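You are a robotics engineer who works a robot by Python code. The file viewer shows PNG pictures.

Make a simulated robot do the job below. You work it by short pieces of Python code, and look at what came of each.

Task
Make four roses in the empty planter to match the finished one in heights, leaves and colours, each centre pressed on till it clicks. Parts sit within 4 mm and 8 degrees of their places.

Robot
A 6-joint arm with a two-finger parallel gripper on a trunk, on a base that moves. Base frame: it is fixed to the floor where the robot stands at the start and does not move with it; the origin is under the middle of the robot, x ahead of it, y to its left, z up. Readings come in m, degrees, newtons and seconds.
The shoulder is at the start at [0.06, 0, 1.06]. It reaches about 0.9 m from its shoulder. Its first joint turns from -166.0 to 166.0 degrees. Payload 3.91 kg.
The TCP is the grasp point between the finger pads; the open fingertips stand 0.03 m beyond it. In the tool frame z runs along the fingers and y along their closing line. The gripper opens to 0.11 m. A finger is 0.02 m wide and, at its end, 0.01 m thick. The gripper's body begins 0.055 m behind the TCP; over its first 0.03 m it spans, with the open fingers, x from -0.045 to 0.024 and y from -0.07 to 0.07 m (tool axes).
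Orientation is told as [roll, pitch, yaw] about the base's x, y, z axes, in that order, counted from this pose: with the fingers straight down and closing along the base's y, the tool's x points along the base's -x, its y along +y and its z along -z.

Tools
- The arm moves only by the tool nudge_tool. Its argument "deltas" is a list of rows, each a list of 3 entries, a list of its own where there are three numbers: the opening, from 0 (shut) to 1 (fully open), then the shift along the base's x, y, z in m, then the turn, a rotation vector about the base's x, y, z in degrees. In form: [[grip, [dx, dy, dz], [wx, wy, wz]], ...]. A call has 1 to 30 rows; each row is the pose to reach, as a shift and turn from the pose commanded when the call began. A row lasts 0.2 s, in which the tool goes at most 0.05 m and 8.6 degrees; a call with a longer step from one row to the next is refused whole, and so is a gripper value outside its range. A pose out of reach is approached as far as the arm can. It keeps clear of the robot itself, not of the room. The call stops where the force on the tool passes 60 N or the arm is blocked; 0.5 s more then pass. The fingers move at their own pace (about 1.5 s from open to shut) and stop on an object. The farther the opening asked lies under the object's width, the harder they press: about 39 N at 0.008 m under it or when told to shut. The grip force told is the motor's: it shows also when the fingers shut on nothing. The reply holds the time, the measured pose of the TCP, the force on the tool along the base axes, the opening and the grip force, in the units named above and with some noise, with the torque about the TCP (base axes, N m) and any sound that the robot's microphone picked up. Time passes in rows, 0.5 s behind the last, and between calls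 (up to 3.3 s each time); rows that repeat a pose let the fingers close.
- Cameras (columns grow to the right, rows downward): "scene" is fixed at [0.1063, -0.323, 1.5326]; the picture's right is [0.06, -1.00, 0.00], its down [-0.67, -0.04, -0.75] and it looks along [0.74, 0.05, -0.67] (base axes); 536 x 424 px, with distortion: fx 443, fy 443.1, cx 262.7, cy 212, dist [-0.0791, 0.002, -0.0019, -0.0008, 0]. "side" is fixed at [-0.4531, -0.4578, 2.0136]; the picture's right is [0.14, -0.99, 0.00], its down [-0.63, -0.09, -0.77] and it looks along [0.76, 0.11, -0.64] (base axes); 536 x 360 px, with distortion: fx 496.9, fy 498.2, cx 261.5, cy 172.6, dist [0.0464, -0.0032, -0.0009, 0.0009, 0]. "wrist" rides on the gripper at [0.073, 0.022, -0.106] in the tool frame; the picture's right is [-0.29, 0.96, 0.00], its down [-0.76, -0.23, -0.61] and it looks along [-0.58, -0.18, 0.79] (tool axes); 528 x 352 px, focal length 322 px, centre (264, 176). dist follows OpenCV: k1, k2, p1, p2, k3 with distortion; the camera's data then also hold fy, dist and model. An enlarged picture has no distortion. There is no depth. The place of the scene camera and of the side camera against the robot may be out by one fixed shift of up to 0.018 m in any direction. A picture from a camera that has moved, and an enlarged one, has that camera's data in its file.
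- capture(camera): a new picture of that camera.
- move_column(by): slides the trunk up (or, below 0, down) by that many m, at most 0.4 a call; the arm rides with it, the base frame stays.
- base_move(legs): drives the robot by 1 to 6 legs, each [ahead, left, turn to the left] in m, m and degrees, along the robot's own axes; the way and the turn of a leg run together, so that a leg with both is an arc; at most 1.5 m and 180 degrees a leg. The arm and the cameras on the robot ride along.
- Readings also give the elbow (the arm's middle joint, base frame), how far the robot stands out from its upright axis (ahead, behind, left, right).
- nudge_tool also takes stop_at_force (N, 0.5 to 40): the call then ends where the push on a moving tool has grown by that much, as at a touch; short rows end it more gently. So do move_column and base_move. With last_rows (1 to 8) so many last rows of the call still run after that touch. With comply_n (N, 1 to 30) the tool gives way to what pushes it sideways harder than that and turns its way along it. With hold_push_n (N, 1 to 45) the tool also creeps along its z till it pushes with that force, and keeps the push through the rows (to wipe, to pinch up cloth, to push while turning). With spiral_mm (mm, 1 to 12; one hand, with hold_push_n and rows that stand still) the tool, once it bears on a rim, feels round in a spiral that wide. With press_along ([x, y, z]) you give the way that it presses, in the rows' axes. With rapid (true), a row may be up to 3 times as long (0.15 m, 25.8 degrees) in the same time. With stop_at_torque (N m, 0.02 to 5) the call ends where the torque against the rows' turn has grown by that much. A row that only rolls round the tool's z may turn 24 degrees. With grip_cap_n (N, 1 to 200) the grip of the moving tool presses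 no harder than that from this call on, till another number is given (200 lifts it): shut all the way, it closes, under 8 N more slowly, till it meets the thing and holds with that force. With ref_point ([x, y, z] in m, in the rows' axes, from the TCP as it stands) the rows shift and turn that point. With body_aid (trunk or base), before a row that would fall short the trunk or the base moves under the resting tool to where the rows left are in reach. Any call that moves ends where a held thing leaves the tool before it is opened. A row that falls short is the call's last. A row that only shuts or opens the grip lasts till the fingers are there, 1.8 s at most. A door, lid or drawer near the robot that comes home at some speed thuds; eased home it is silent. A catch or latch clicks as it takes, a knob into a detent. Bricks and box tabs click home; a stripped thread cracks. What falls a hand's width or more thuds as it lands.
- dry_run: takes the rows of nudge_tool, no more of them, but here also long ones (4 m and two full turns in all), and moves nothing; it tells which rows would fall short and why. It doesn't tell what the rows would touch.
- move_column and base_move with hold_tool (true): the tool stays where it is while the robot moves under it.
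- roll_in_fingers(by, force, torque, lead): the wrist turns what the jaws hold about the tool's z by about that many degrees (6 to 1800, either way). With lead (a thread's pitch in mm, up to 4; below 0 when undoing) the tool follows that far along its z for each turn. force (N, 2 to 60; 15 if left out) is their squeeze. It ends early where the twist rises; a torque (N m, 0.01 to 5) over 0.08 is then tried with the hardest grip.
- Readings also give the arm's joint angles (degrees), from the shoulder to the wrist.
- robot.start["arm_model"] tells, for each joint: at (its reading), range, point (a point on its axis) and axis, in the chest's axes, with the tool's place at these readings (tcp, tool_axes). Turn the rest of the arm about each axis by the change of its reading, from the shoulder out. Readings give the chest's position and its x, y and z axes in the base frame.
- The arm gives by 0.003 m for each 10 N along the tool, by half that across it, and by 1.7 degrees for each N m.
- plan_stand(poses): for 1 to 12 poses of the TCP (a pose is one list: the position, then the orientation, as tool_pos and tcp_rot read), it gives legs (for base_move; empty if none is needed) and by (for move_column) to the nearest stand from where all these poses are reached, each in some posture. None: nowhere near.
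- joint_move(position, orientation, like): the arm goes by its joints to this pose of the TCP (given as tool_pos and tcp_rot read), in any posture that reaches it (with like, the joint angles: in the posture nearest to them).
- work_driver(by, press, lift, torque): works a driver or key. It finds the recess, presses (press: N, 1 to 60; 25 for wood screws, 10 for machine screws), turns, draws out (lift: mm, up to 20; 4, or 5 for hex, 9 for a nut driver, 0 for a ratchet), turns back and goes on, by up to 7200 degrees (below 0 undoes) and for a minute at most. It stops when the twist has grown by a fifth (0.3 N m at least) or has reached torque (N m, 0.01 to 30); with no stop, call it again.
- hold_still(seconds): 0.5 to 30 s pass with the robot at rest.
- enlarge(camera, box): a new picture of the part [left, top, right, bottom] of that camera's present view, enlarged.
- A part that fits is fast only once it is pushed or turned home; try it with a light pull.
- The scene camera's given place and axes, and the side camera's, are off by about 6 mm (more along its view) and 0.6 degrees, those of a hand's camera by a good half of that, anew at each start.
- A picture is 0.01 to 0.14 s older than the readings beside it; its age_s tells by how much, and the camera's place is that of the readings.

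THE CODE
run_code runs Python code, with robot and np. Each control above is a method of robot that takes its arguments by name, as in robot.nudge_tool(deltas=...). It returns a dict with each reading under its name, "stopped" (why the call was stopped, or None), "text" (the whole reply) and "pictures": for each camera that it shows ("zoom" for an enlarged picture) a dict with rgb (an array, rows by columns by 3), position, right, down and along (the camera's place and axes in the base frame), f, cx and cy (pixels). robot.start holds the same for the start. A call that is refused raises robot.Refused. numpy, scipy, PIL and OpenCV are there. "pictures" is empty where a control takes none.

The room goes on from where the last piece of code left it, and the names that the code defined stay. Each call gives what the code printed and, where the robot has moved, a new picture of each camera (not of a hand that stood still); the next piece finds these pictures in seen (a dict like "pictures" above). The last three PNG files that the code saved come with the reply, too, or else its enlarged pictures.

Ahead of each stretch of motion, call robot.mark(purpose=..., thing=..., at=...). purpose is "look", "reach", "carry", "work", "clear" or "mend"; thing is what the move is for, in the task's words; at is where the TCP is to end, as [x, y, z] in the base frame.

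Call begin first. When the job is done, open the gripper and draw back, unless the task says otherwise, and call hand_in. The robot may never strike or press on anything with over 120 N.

Request:
begin()

```text
The code runs in /workdir/runs/start0.
t: 0.0
tool_pos: [0.3406, -0.2262, 1.0799]
tcp_rot: [0.0, 0.1, 0.1]
ft_force: [0.2, 0.9, 0.2]
moment: [-0.01, -0.03, -0.02]
width: 0.1101
gripper_force: 0.0
joint angles: [39.0, 13.0, 0.0, 95.8, 0.0, 71.2, -39.0]
elbow: [0.1056, -0.0311, 1.4216]
trunk travel left (down, up): [-0.5, 0.09]
robot x, y, heading: [0.0005, -0.0, -0.1]
stands out: [0.395, 0.296, 0.296, 0.297]
chest position: [0.0012, -0.0006, 1.0605]
chest axes: [[1.0, 0.0, -0.0002], [0.0, 1.0, 0.0], [0.0002, 0.0, 1.0]]
at 0 s; pictures: scene, wrist, side
```

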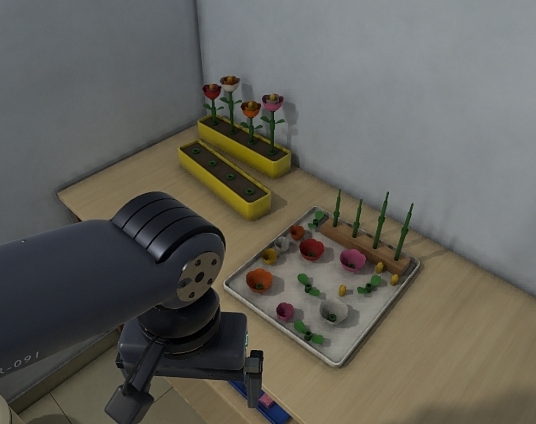

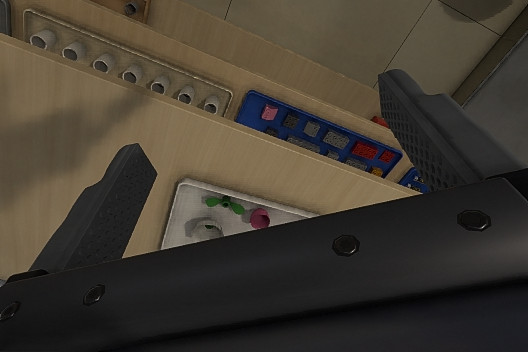

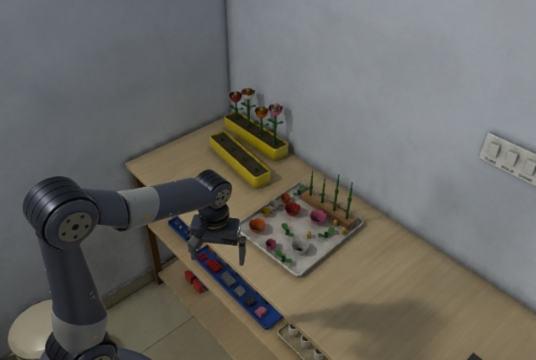

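```python
import pprint
print(robot.start.keys())
for k,v in robot.start.items():
    if k!='pictures': print(k, v)
for c,p in robot.start['pictures'].items():
    print(c,{k:(v if k!='rgb' else v.shape) for k,v in p.items()})
r=robot.enlarge(camera='scene', box=[170,60,310,170])
r=robot.enlarge(camera='scene', box=[170,125,290,225])
r=robot.enlarge(camera='scene', box=[215,180,435,375])
print({k:(v if k!='rgb' else v.shape) for k,v in r['pictures']['zoom'].items()})
```

```text
dict_keys(['stopped', 'text', 't', 'tool_pos', 'tcp_rot', 'ft_force', 'moment', 'width', 'gripper_force', 'joint angles', 'elbow', 'trunk travel left (down, up)', 'robot x, y, heading', 'stands out', 'chest position', 'chest axes', 'pictures', 'arm_model'])
stopped None
text t: 0.0
tool_pos: [0.3406, -0.2262, 1.0799]
tcp_rot: [0.0, 0.1, 0.1]
ft_force: [0.2, 0.9, 0.2]
moment: [-0.01, -0.03, -0.02]
width: 0.1101
gripper_force: 0.0
joint angles: [39.0, 13.0, 0.0, 95.8, 0.0, 71.2, -39.0]
elbow: [0.1056, -0.0311, 1.4216]
trunk travel left (down, up): [-0.5, 0.09]
robot x, y, heading: [0.0005, -0.0, -0.1]
stands out: [0.395, 0.296, 0.296, 0.297]
chest position: [0.0012, -0.0006, 1.0605]
chest axes: [[1.0, 0.0, -0.0002], [0.0, 1.0, 0.0], [0.0002, 0.0, 1.0]]
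t 0.0
tool_pos [0.3406, -0.2262, 1.0799]
tcp_rot [0.0, 0.1, 0.1]
ft_force [0.2, 0.9, 0.2]
moment [-0.01, -0.03, -0.02]
width 0.1101
gripper_force 0.0
joint angles [39.0, 13.0, 0.0, 95.8, 0.0, 71.2, -39.0]
elbow [0.1056, -0.0311, 1.4216]
trunk travel left (down, up) [-0.5, 0.09]
robot x, y, heading [0.0005, -0.0, -0.1]
stands out [0.395, 0.296, 0.296, 0.297]
chest position [0.0012, -0.0006, 1.0605]
chest axes [[1.0, 0.0, -0.0002], [0.0, 1.0, 0.0], [0.0002, 0.0, 1.0]]
arm_model {'at': [39.02, 13.02, 0.0, 95.77, 0.0, 71.2, -39.02], 'range': [[-164.0, 164.0], [-84.0, 118.0], [0.0, 0.0], [2.0, 152.0], [-164.0, 164.0], [-115.0, 115.0], [-172.0, 172.0]], 'point': [[0.0598, 0.0, -0.1655], [0.0598, 0.0, 0.0002], [0.0788, -0.0155, 0.1066], [0.1007, -0.0333, 0.3616], [0.1723, -0.0913, 0.2986], [0.3403, -0.2274, 0.225], [0.3404, -0.2274, 0.155]], 'axis': [[0.0002, 0.0, -1.0], [0.6296, 0.7769, 0.0002], [0.0, 0.0, 0.0], [0.6296, 0.7769, 0.0002], [0.7356, -0.596, -0.3221], [0.6296, 0.777, 0.0001], [0.0002, -0.0001, -1.0]], 'slides': [False, False, False, False, False, False, False], 'tcp': [0.3404, -0.2274, 0.02], 'tool_axes': [[-1.0, 0.0, -0.0002], [0.0, 1.0, -0.0001], [0.0002, -0.0001, -1.0]]}
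scene {'position': array([ 0.1063, -0.323 ,  1.5326]), 'right': array([ 0.0621, -0.9981,  0.    ]), 'down': array([-0.665 , -0.0414, -0.7457]), 'along': array([ 0.7442,  0.0463, -0.6663]), 'f': 443.0, 'cx': 262.7, 'cy': 212.0, 'fy': 443.1, 'dist': array([-0.0791,  0.002 , -0.0019, -0.0008,  0.    ]), 'model': 'radial', 'age_s': 0.107, 'rgb': (424, 536, 3)}
wrist {'position': array([ 0.269 , -0.2064,  1.1851]), 'right': array([ 0.2915,  0.9566, -0.0018]), 'down': array([ 0.7598, -0.2305,  0.6079]), 'along': array([ 0.5811, -0.1786, -0.794 ]), 'f': 321.7, 'cx': 264.0, 'cy': 176.0, 'age_s': 0.043, 'rgb': (352, 528, 3)}
side {'position': array([-0.4531, -0.4578,  2.0136]), 'right': array([ 0.1371, -0.9906,  0.    ]), 'down': array([-0.6342, -0.0878, -0.7682]), 'along': array([ 0.761 ,  0.1053, -0.6402]), 'f': 496.9, 'cx': 261.5, 'cy': 172.6, 'fy': 498.2, 'dist': array([ 0.0464, -0.0032, -0.0009,  0.0009,  0.    ]), 'model': 'radial', 'age_s': 0.043, 'rgb': (360, 536, 3)}
{'position': array([ 0.1063, -0.323 ,  1.5326]), 'right': array([ 0.0621, -0.9981,  0.    ]), 'down': array([-0.665 , -0.0414, -0.7457]), 'along': array([ 0.7442,  0.0463, -0.6663]), 'f': 933.7, 'cx': 132.2, 'cy': 67.9, 'age_s': 0.107, 'rgb': (421, 536, 3)}
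at 0 s; pictures: 002_zoom.png, 003_zoom.png, 004_zoom.png
```

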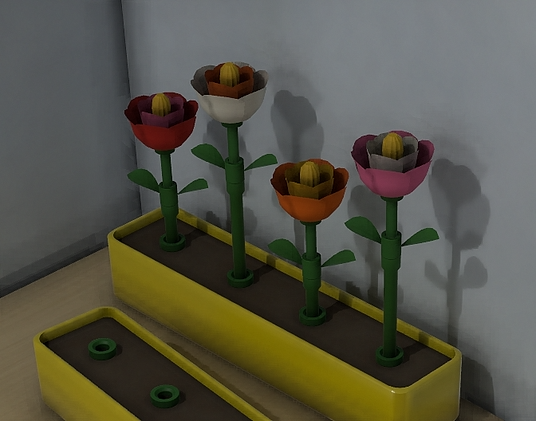

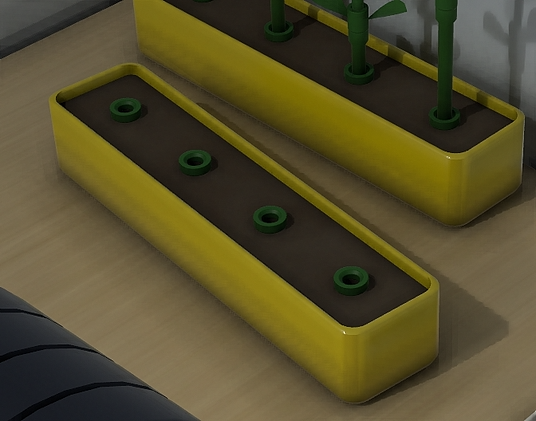

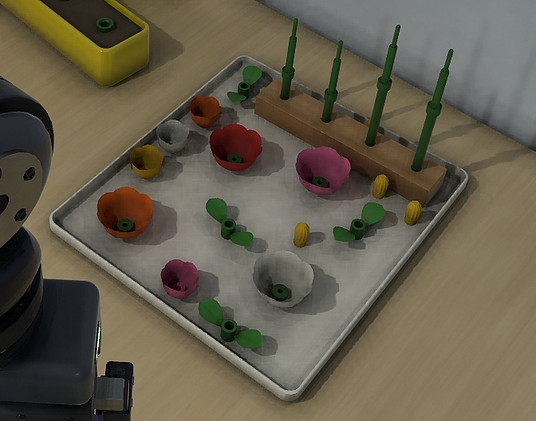

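```python
r=robot.enlarge(camera='scene', box=[310,180,425,275])
r=robot.enlarge(camera='scene', box=[240,205,330,300])
r=robot.enlarge(camera='scene', box=[270,255,410,355])
```

```text
at 0 s; pictures: 005_zoom.png, 006_zoom.png, 007_zoom.png
```

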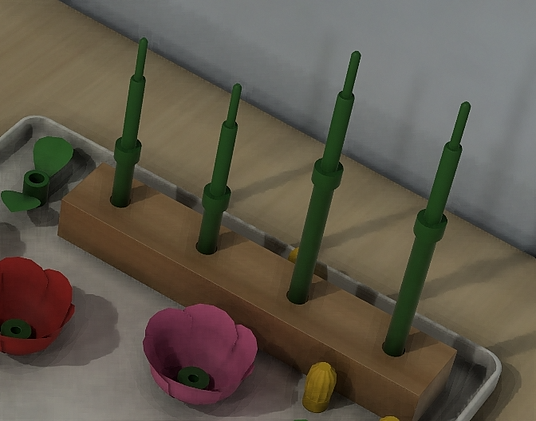

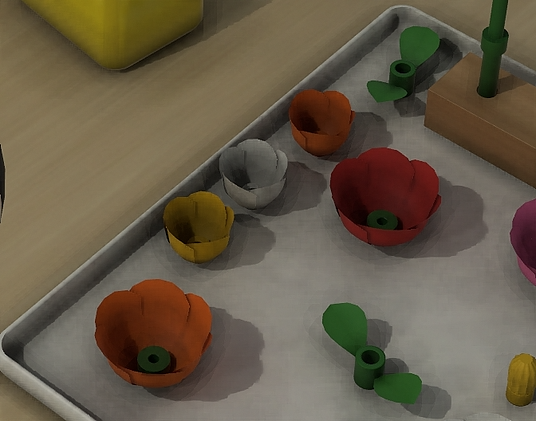

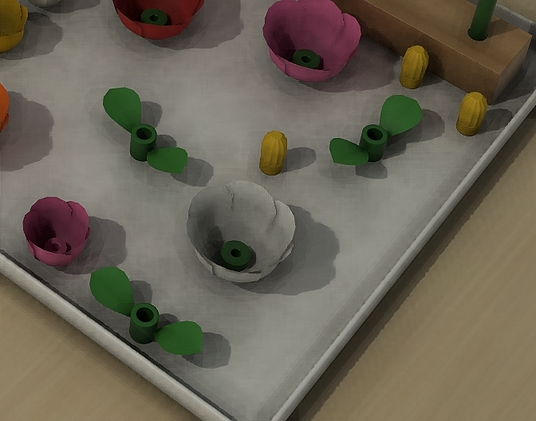

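```python
r=robot.enlarge(camera='scene', box=[190,68,255,140])
r=robot.enlarge(camera='scene', box=[230,88,300,160])
r=robot.enlarge(camera='side', box=[205,80,300,190])
```

```text
at 0 s; pictures: 008_zoom.png, 009_zoom.png, 010_zoom.png
```

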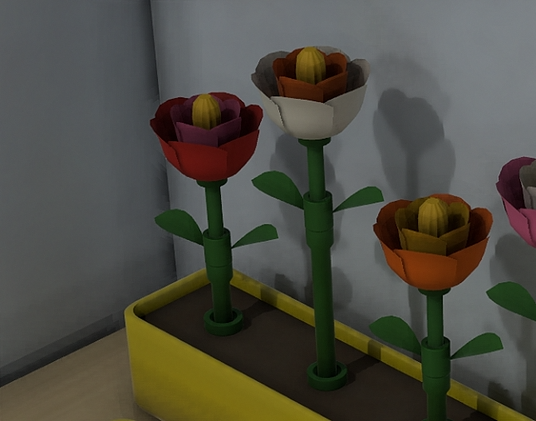

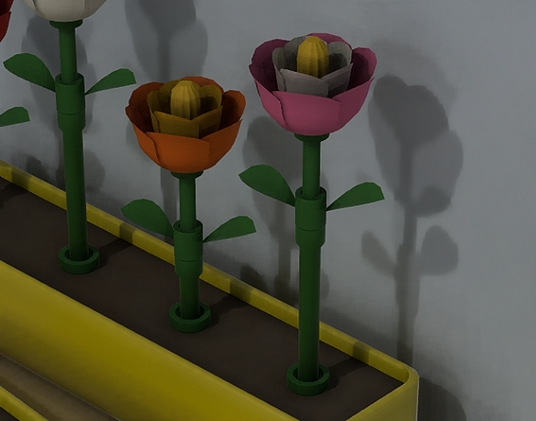

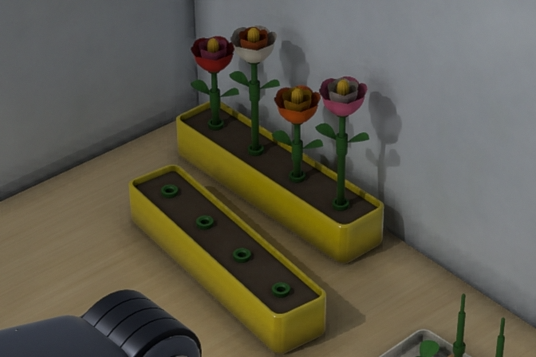

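```python
import cv2
from PIL import Image, ImageDraw
from scipy.spatial.transform import Rotation as Rot
from scipy.optimize import least_squares
np.set_printoptions(precision=4, suppress=True, linewidth=150)
def Kmat(p): return np.array([[p['f'],0,p['cx']],[0,p.get('fy',p['f']),p['cy']],[0,0,1.]])
def Rc(p): return np.array([p['right'],p['down'],p['along']],float)
def ray(p,uv):
    if 'dist' in p:
        x=cv2.undistortPoints(np.array([[uv]],float),Kmat(p),np.array(p['dist'],float))[0,0]
    else: x=np.array([(uv[0]-p['cx'])/p['f'],(uv[1]-p['cy'])/p.get('fy',p['f'])])
    d=Rc(p).T@np.array([x[0],x[1],1.]); return np.array(p['position'],float), d/np.linalg.norm(d)
def proj(p,X):
    X=np.atleast_2d(np.array(X,float)); c=(X-np.array(p['position']))@Rc(p).T
    if 'dist' in p:
        uv=cv2.projectPoints(c,np.zeros(3),np.zeros(3),Kmat(p),np.array(p['dist'],float))[0][:,0]
    else: uv=np.c_[p['f']*c[:,0]/c[:,2]+p['cx'],p.get('fy',p['f'])*c[:,1]/c[:,2]+p['cy']]
    return uv if len(uv)>1 else uv[0]
def onz(p,uv,z):
    o,d=ray(p,uv); return o+d*(z-o[2])/d[2]
def tri(*obs):
    A=np.zeros((3,3));b=np.zeros(3);rs=[]
    for p,uv in obs:
        o,d=ray(p,uv);M=np.eye(3)-np.outer(d,d);A+=M;b+=M@o;rs.append((o,M))
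    X=np.linalg.solve(A,b); return X,[round(float(np.linalg.norm(M@(X-o))),4) for o,M in rs]
def zoom(cam,box): return robot.enlarge(camera=cam,box=[int(b) for b in box])['pictures']['zoom']
def save(img,name,s=1):
    im=Image.fromarray(np.ascontiguousarray(img))
    if s!=1: im=im.resize((int(im.width*s),int(im.height*s)),Image.LANCZOS)
    im.save(name)
Z={}
Z['sc_pl']=zoom('scene',[170,125,290,225]); Z['sd_pl']=zoom('side',[200,120,285,195])
Z['sc_tr']=zoom('scene',[215,180,435,375]); Z['sd_tr']=zoom('side',[230,160,375,285])
for k in ['sd_pl','sd_tr']: save(Z[k]['rgb'],k+'.png',2)
for k in Z: print(k,Z[k]['rgb'].shape,Z[k]['f'],Z[k]['cx'],Z[k]['cy'])
```

```text
sc_pl (421, 536, 3) 1857.7 405.7 366.2
sd_pl (357, 536, 3) 2375.9 358.7 250.4
sc_tr (421, 536, 3) 933.7 132.2 67.9
sd_tr (357, 536, 3) 1425.9 150.6 36.0
at 0 s; pictures: sd_pl.png, sd_tr.png
```

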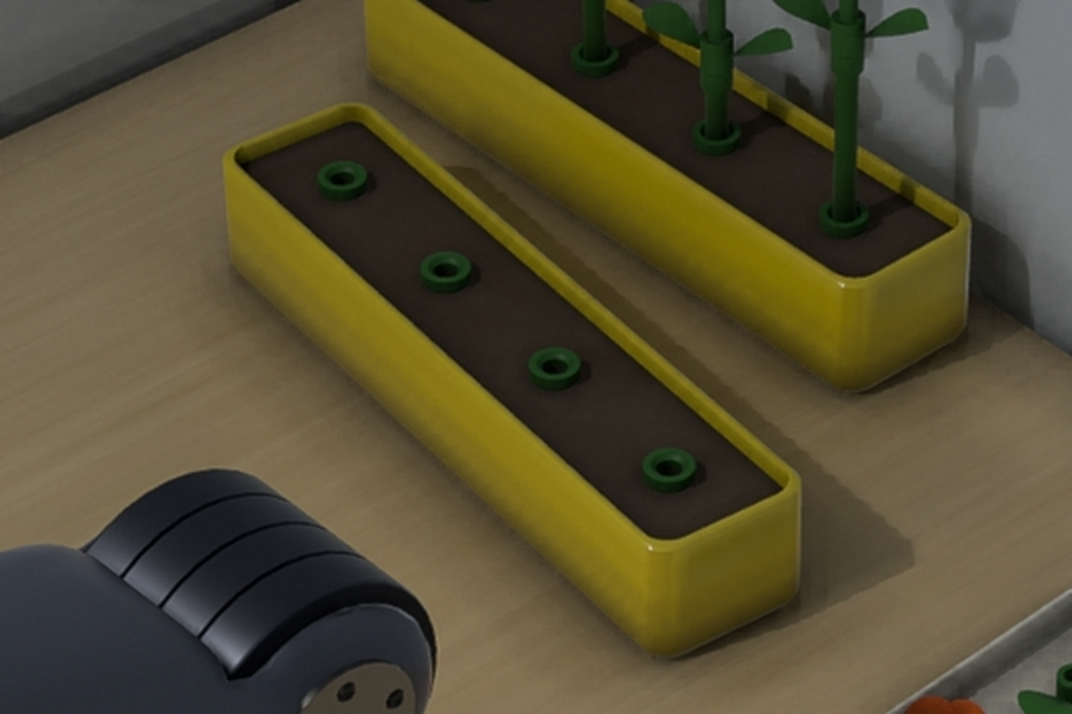

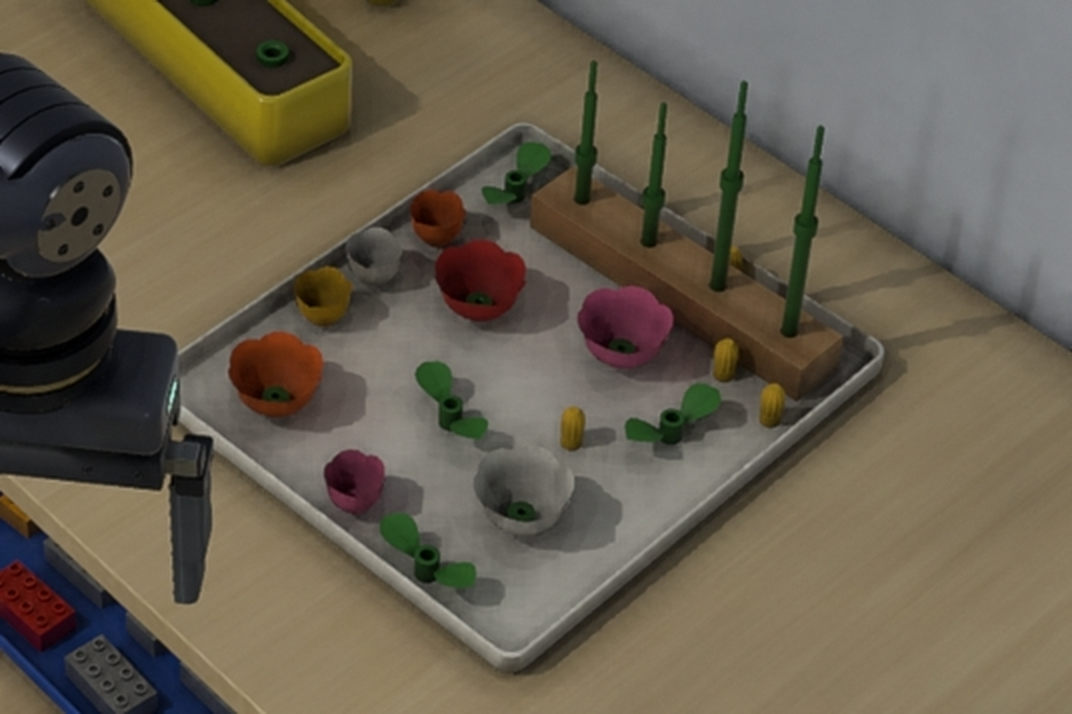

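```python
Z['wr0']=zoom('wrist',[160,165,300,258])
Z['sc_c']=zoom('scene',[265,285,365,370])
save(Z['wr0']['rgb'],'a.png',2); save(Z['sc_c']['rgb'],'b.png',2)
Z['sd_c']=zoom('side',[255,225,330,280]); save(Z['sd_c']['rgb'],'c.png',2)
```

```text
at 0 s; pictures: a.png, b.png, c.png
```

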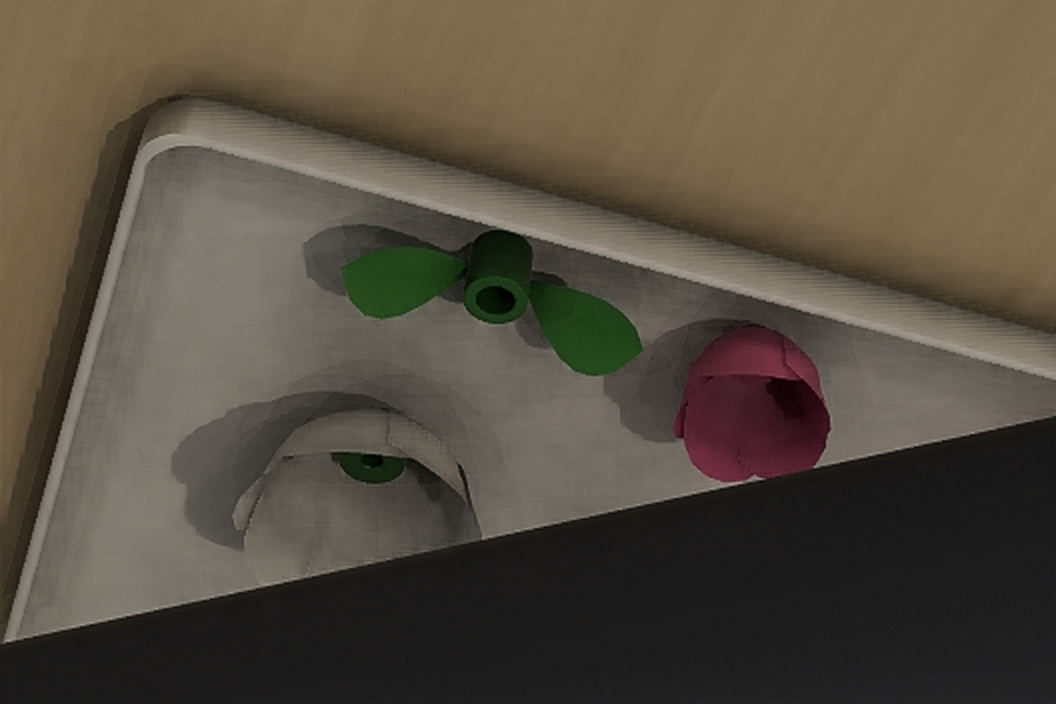

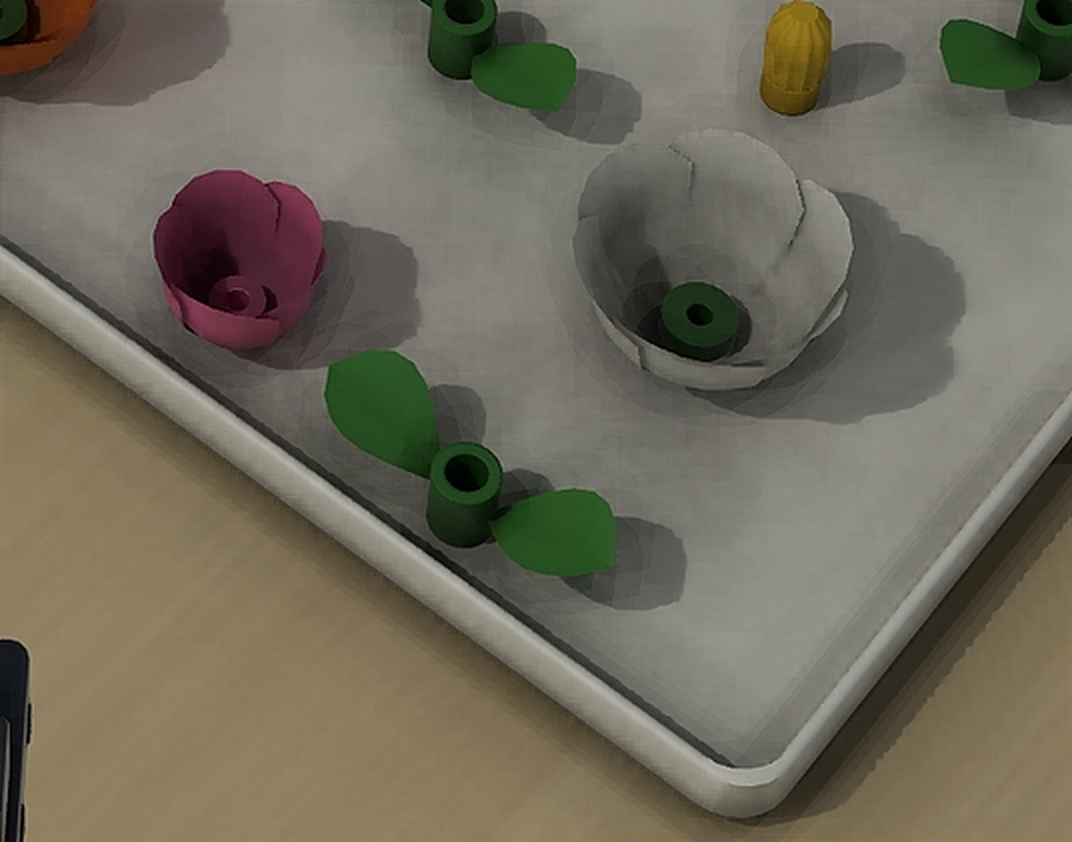

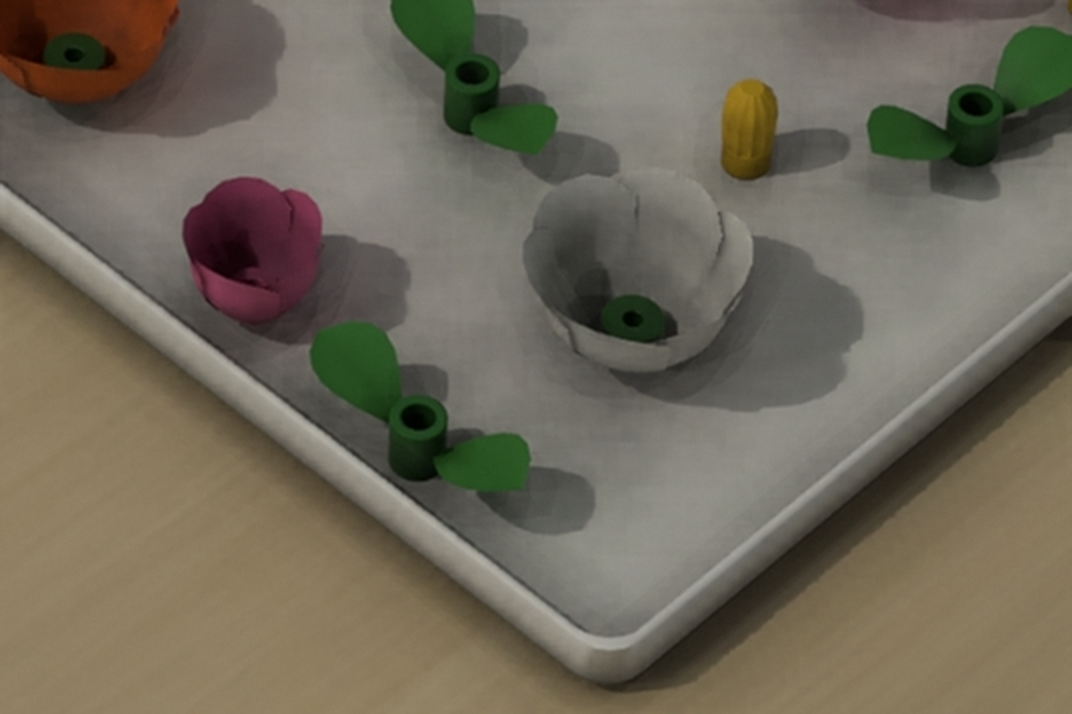

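```python
h=lambda u,v:((u+.5)/2-.5,(v+.5)/2-.5)
W,S,D=Z['wr0'],Z['sc_c'],Z['sd_c']
for n,a,b,c in [('leaf top',(496,299),(466,473),(418,414)),('white hub',(372,461),(699,315),(632,319)),('tip near',(342,269),(613,567),(526,488)),('tip far',(642,350),(329,366),(318,333)),('corner',(160,141),(752,778),(617,642))]:
    print(n,tri((W,h(*a)),(S,h(*b))),tri((W,h(*a)),(D,h(*c))),tri((S,h(*b)),(D,h(*c))))
for a,b in [((126,108),(342,177)),((196,159),(445,269)),((270,216),(554,365)),((351,279),(669,467))]:
    print(tri((Z['sc_pl'],a),(Z['sd_pl'],h(*b))))
```

```text
leaf top (array([ 0.6041, -0.3809,  0.7744]), [0.0045, 0.0045]) (array([ 0.6132, -0.382 ,  0.7697]), [0.0001, 0.0001]) (array([ 0.5824, -0.3822,  0.803 ]), [0.0024, 0.0024])
white hub (array([ 0.6488, -0.4311,  0.7699]), [0.0047, 0.0047]) (array([ 0.6567, -0.4322,  0.7657]), [0.0012, 0.0012]) (array([ 0.6317, -0.4314,  0.7896]), [0.0021, 0.0021])
tip near (array([ 0.5842, -0.4101,  0.7754]), [0.0049, 0.0049]) (array([ 0.5917, -0.4109,  0.7723]), [0.0006, 0.0006]) (array([ 0.5643, -0.4103,  0.8016]), [0.0023, 0.0023])
tip far (array([ 0.623 , -0.3522,  0.7813]), [0.0044, 0.0044]) (array([ 0.6361, -0.3543,  0.771 ]), [0.0009, 0.0009]) (array([ 0.6065, -0.3552,  0.8012]), [0.0023, 0.0023])
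corner (array([ 0.5441, -0.4367,  0.7677]), [0.0046, 0.0046]) (array([ 0.5495, -0.4367,  0.7682]), [0.0003, 0.0003]) (array([ 0.5245, -0.4353,  0.7969]), [0.0027, 0.0027])
(array([ 1.171 , -0.0661,  0.8094]), [0.0034, 0.0034])
(array([ 1.1482, -0.1154,  0.7833]), [0.0025, 0.0025])
(array([ 1.1691, -0.1596,  0.7198]), [0.0012, 0.0012])
(array([ 1.0761, -0.2255,  0.7424]), [0.0009, 0.0009])
at 0 s; pictures: none, as the robot has not moved
```

```python
P0=robot.start['pictures']
def ortho(p,z,x0,x1,y0,y1,res):
    xs=np.arange(x1,x0,-res); ys=np.arange(y1,y0,-res)
    X,Y=np.meshgrid(xs,ys,indexing='ij'); pts=np.c_[X.ravel(),Y.ravel(),np.full(X.size,z)]
    uv=proj(p,pts).astype(np.float32)
    c=(pts-p['position'])@Rc(p).T; uv[(c[:,2]<0.02)|(np.hypot(c[:,0],c[:,1])>1.3*c[:,2])]=-10
    return cv2.remap(p['rgb'],uv[:,0].reshape(X.shape),uv[:,1].reshape(X.shape),cv2.INTER_CUBIC)
def grid(img,x1,y1,res,step):
    im=Image.fromarray(img); d=ImageDraw.Draw(im)
    for k in range(-60,60):
        v=k*step; r=(x1-v)/res; c=(y1-v)/res
        if 0<=r<im.height: d.line([(0,r),(im.width,r)],fill=(255,255,255),width=1); d.text((2,r),'x%.2f'%v,fill=(255,255,0))
        if 0<=c<im.width: d.line([(c,0),(c,im.height)],fill=(255,255,255),width=1); d.text((c+2,2),'y%.2f'%v,fill=(255,255,0))
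    return np.array(im)
save(grid(ortho(P0['side'],0.75,-0.3,1.6,-1.3,0.6,0.002),1.6,0.6,0.002,0.2),'a.png')
save(grid(ortho(P0['scene'],0.75,0.2,1.5,-0.9,0.4,0.0014),1.5,0.4,0.0014,0.1),'b.png')
```

```text
at 0 s; pictures: a.png, b.png
```

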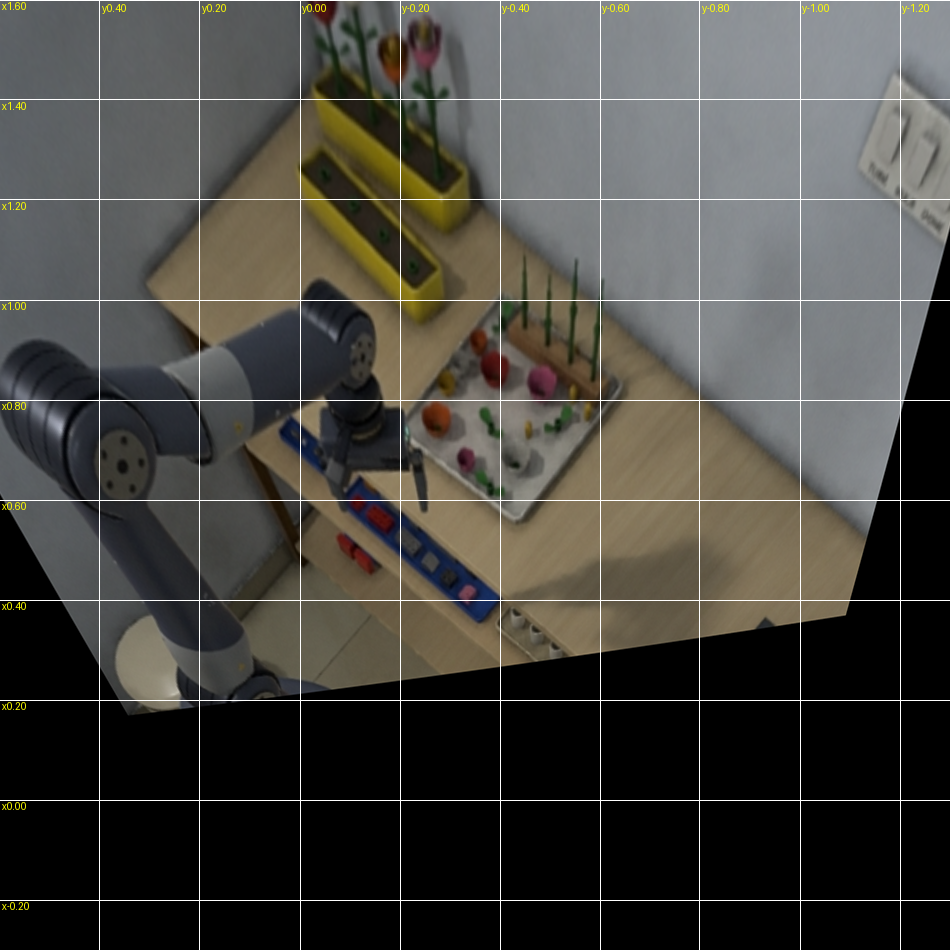

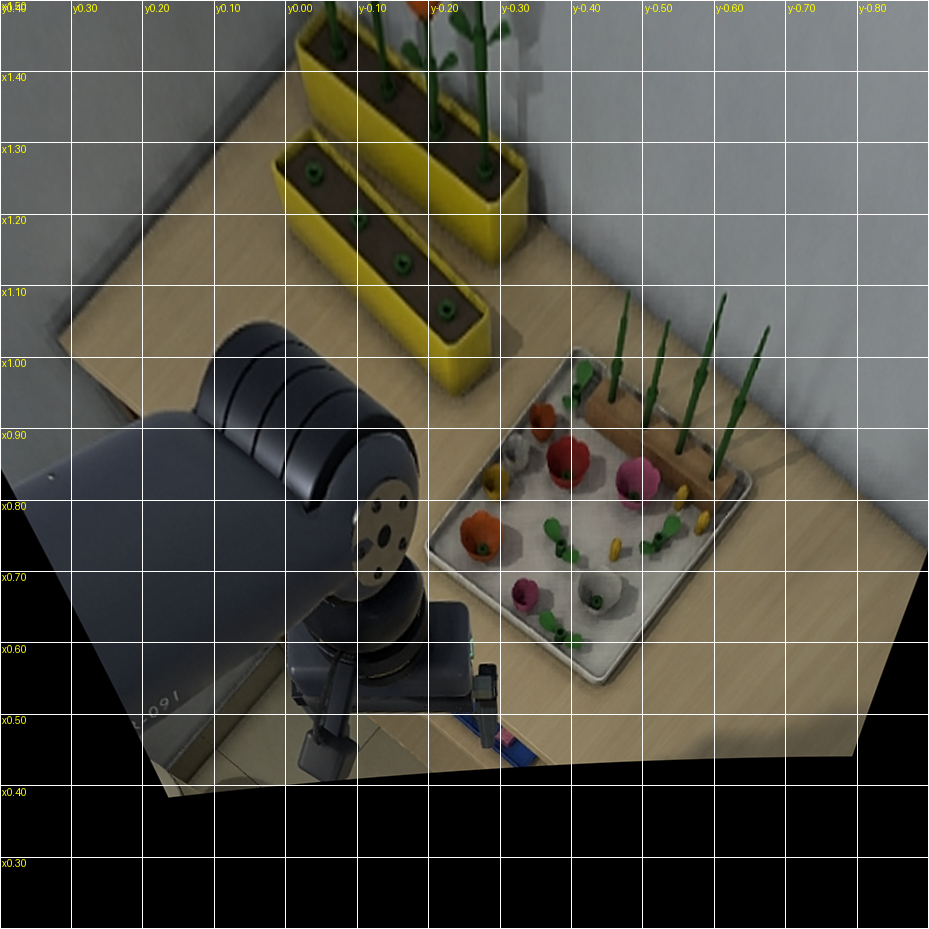

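```python
def hires(cam,box,mag=5.5):
    base=robot.capture(camera=cam)['pictures'][cam]; H,Wd=base['rgb'].shape[:2]
    f=base['f']*mag
    cs=[(box[0],box[1]),(box[2],box[1]),(box[0],box[3]),(box[2],box[3])]
    n=np.array([(lambda d:(Rc(base)@d)[:2]/(Rc(base)@d)[2])(ray(base,c)[1]) for c in cs])
    lo,hi=n.min(0),n.max(0); w,hh=((hi-lo)*f).astype(int)
    cx,cy=-lo*f
    acc=np.zeros((hh,w,3));wt=np.zeros((hh,w))
    tw,th=Wd/mag,H/mag
    nx=max(1,int(np.ceil((box[2]-box[0]-tw)/(tw*0.8)))+1); ny=max(1,int(np.ceil((box[3]-box[1]-th)/(th*0.8)))+1)
    for x in (np.linspace(box[0],box[2]-tw,nx) if nx>1 else [(box[0]+box[2]-tw)/2]):
        for y in (np.linspace(box[1],box[3]-th,ny) if ny>1 else [(box[1]+box[3]-th)/2]):
            x=min(max(x,0),Wd-tw);y=min(max(y,0),H-th)
            z=zoom(cam,[x,y,x+tw,y+th]); s=f/z['f']
            M=np.array([[s,0,cx-s*z['cx']],[0,s,cy-s*z['cy']]])
            zh,zw=z['rgb'].shape[:2]
            m=np.outer(np.minimum(np.arange(zh),np.arange(zh)[::-1])+.01,np.minimum(np.arange(zw),np.arange(zw)[::-1])+.01)
            mw=cv2.warpAffine(m,M,(w,hh)); acc+=cv2.warpAffine(z['rgb'].astype(np.float32),M,(w,hh),flags=cv2.INTER_CUBIC,borderMode=cv2.BORDER_REPLICATE)*mw[...,None]; wt+=mw
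    out={k:z[k] for k in ['position','right','down','along']}
    out.update(f=f,cx=cx,cy=cy,rgb=np.clip(acc/np.maximum(wt,1e-9)[...,None],0,255).astype(np.uint8))
    return out
def bright(img,g=0.7): return (255*(img/255.)**g).astype(np.uint8)
H0={}
H0['sc_pl']=hires('scene',[170,65,300,225]); H0['sc_tr']=hires('scene',[215,180,430,372])
H0['sd_pl']=hires('side',[200,80,300,195]); H0['sd_tr']=hires('side',[232,160,372,282])
save(bright(H0['sc_pl']['rgb']),'a.png',1.4)
Z['floor']=zoom('side',[0,200,240,360]); save(bright(Z['floor']['rgb']),'b.png',2)
save(bright(P0['wrist']['rgb']),'c.png',2)
```

```text
at 0 s; pictures: a.png, b.png, c.png
```

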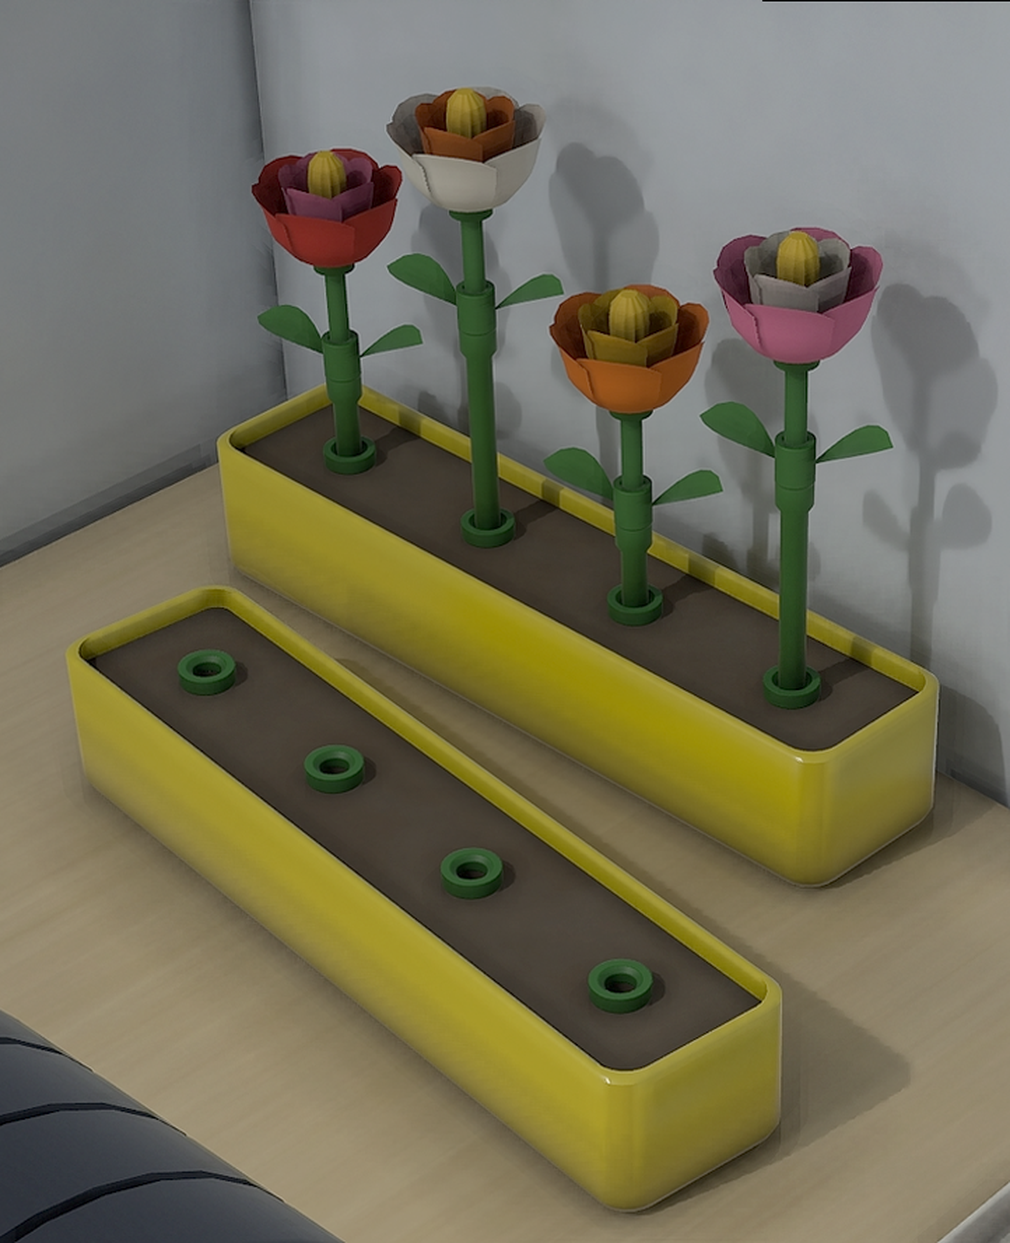

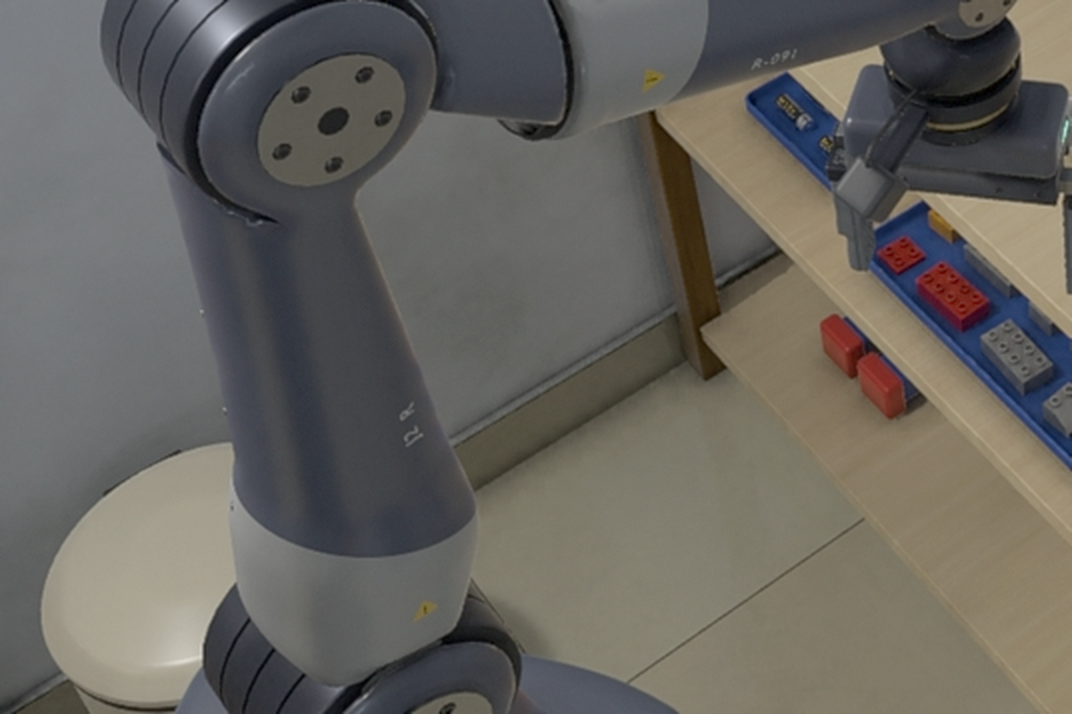

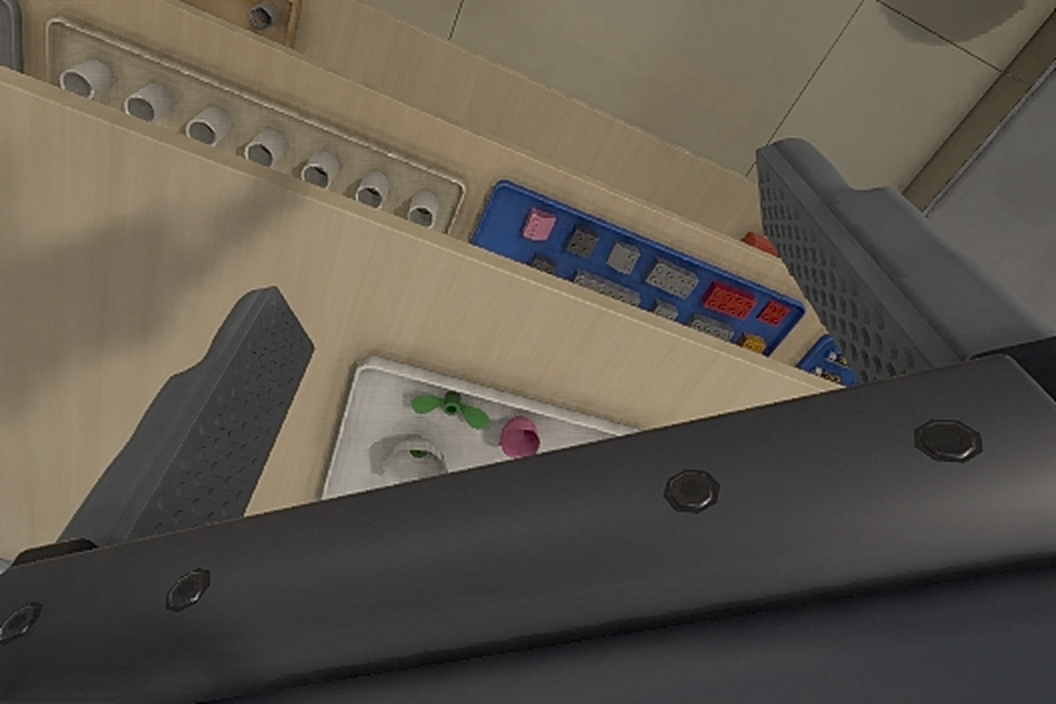

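```python
F=Z['floor'];Wp=P0['wrist'];Sp=P0['scene'];Dp=P0['side']
def lineplane(p,a,b):
    o,d1=ray(p,a);_,d2=ray(p,b);n=np.cross(d1,d2);return n/np.linalg.norm(n),o
e1=onz(Wp,h(0,68),0.75);e2=onz(Wp,h(840,390),0.75);print('top edge wrist',e1,e2,np.degrees(np.arctan2(*(e2-e1)[1::-1]))-90)
e3=onz(F,h(800,68),.75);e4=onz(F,h(1070,300),.75);print('side',e3,e4,np.degrees(np.arctan2(*(e3-e4)[1::-1]))-90)
HB=-41.
def bn(X,a=None):
    a=np.radians(HB if a is None else a);X=np.array(X);return np.array([X[0]*np.cos(a)+X[1]*np.sin(a),-X[0]*np.sin(a)+X[1]*np.cos(a),X[2]])
def nb(U,a=None): return bn(U,-(HB if a is None else a))
print(bn(e1),bn(e2),bn(e3),bn(e4))
print('leg foot',bn(onz(F,h(705,379),0)),'wall/floor',bn(onz(F,h(480,490),0)),bn(onz(Wp,h(905,190),0)))
for z in [.55,.6,.65]: print('shelf1',z,bn(onz(Wp,h(185,3),z)),bn(onz(Wp,h(775,258),z)),bn(onz(F,h(657,113),z)),bn(onz(F,h(1070,535),z)))
for z in [.1,.15,.2]: print('shelf2',z,bn(onz(Wp,h(365,3),z)),bn(onz(Wp,h(750,180),z)),bn(onz(F,h(701,328),z)),bn(onz(F,h(1050,712),z)))
for z in [.25,.3,.4,.45]: print('bin',z,[bn(onz(F,h(*q),z))[:2] for q in [(42,610),(120,480),(225,443),(160,680)]])
print('bin shadow',bn(onz(Wp,h(950,45),0)))
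m=lambda u,v:((u+.5)/1.4-.5,(v+.5)/1.4-.5)
A=H0['sc_pl']
print('planter foot',bn(onz(A,m(632,1210),.75)))
for z in [.80,.81,.82]: print(z,[bn(onz(A,m(*q),z))[:2] for q in [(206,666),(334,762),(471,867),(620,979)]])
for n,q in [('stem1',(120,200)),('stem4',(394,350))]:
    pass
```

```text
top edge wrist [ 0.2713 -0.56    0.75  ] [ 0.7082 -0.0511  0.75  ] -40.642281870109414
side [0.7736 0.0085 0.75  ] [ 0.5698 -0.246   0.75  ] -38.684909342975935
[ 0.5721 -0.2446  0.75  ] [0.568 0.426 0.75 ] [0.5783 0.5139 0.75  ] [0.5914 0.1881 0.75  ]
leg foot [0.5918 0.8609 0.    ] wall/floor [0.3344 0.8935 0.    ] [0.5061 0.8938 0.    ]
shelf1 0.55 [ 0.5531 -0.2153  0.55  ] [0.549  0.4149 0.55  ] [0.546  0.7339 0.55  ] [0.5485 0.1443 0.55  ]
shelf1 0.6 [ 0.5362 -0.1967  0.6   ] [0.5325 0.3839 0.6   ] [0.5259 0.6869 0.6   ] [0.5283 0.1174 0.6   ]
shelf1 0.65 [ 0.5193 -0.1781  0.65  ] [0.5159 0.3528 0.65  ] [0.5058 0.6398 0.65  ] [0.5082 0.0905 0.65  ]
shelf2 0.1 [ 0.595  -0.1356  0.1   ] [0.589  0.5576 0.1   ] [0.5935 0.8471 0.1   ] [0.5966 0.252  0.1   ]
shelf2 0.15 [ 0.5831 -0.1284  0.15  ] [0.5775 0.5329 0.15  ] [0.5769 0.8082 0.15  ] [0.5799 0.2287 0.15  ]
shelf2 0.2 [ 0.5713 -0.1212  0.2   ] [0.5659 0.5081 0.2   ] [0.5603 0.7692 0.2   ] [0.5632 0.2053 0.2   ]
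bin 0.25 [array([-0.064 ,  0.8442]), array([0.0405, 0.9332]), array([0.1312, 0.9088]), array([-0.0123,  0.7092])]
bin 0.3 [array([-0.0634,  0.802 ]), array([0.0381, 0.8885]), array([0.1263, 0.8648]), array([-0.0131,  0.6709])]
bin 0.4 [array([-0.0621,  0.7177]), array([0.0335, 0.7991]), array([0.1165, 0.7768]), array([-0.0148,  0.5942])]
bin 0.45 [array([-0.0615,  0.6755]), array([0.0312, 0.7545]), array([0.1116, 0.7328]), array([-0.0156,  0.5559])]
bin shadow [0.2755 0.7734 0.    ]
planter foot [0.8709 0.4382 0.75  ]
0.8 [array([0.933 , 0.7335]), array([0.9262, 0.6507]), array([0.9186, 0.5675]), array([0.9118, 0.4847])]
0.81 [array([0.9243, 0.7212]), array([0.9176, 0.6395]), array([0.9101, 0.5574]), array([0.9033, 0.4757])]
0.82 [array([0.9155, 0.7088]), array([0.9089, 0.6282]), array([0.9015, 0.5473]), array([0.8949, 0.4667])]
at 0 s; pictures: none, as the robot has not moved
```

```python
ang=lambda d:np.degrees(np.arctan2(d[1],d[0]))
socM=[onz(A,m(*q),.81) for q in [(349,450),(487,521),(635,599),(792,682)]]
socE=[onz(A,m(*q),.81) for q in [(206,666),(334,762),(471,867),(620,979)]]
print('model',[bn(s) for s in socM],ang(bn(socM[0]-socM[3])),np.linalg.norm(socM[0]-socM[3])/3)
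print('empty',ang(bn(socE[0]-socE[3])),np.linalg.norm(socE[0]-socE[3])/3)
def zat(p,uv,xy):
    o,d=ray(p,uv);t=((np.array(xy[:2])-o[:2])@d[:2])/(d[:2]@d[:2]);return (o+t*d)[2]
for s,(l,r,hubtop,ctop) in zip(socM,[((258,320),(423,343),(340,338),(326,153)),((388,267),(563,292),(475,288),(466,90)),((545,460),(723,491),(632,483),(628,292)),((700,416),(893,445),(795,439),(798,233))]):
    zz=min(np.arange(.82,1,.0005),key=lambda z:np.linalg.norm(((onz(A,m(*l),z)+onz(A,m(*r),z))/2-s)[:2]))
    a,b=onz(A,m(*l),zz),onz(A,m(*r),zz)
    print('tip z',zz,'span',np.linalg.norm(a-b),'dir',ang(bn(a-b)),'hubtop',zat(A,m(*hubtop),s),'centre top',zat(A,m(*ctop),s))
save(bright(H0['sc_tr']['rgb']),'a.png')
```

```text
model [array([1.0657, 0.8029, 0.81  ]), array([1.0683, 0.7218, 0.81  ]), array([1.07  , 0.6389, 0.81  ]), array([1.0715, 0.5564, 0.81  ])] 91.34907873556999 0.08218616070144232
empty 85.12722361940183 0.08211479030498622
tip z 0.8639999999999951 span 0.07030560375798271 dir 118.99791213435601 hubtop 0.8610373973235019 centre top 0.9401145750753228
tip z 0.9154999999999894 span 0.07022987011033258 dir 118.15512776006827 hubtop 0.9119738308698913 centre top 0.9909466866514746
tip z 0.864499999999995 span 0.0710622698569707 dir 116.16645100374396 hubtop 0.8613358150669784 centre top 0.9402975325929576
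tip z 0.9164999999999893 span 0.07086508035927691 dir 118.08561678187415 hubtop 0.9130616477718839 centre top 0.9921357312856173
at 0 s; pictures: a.png
```

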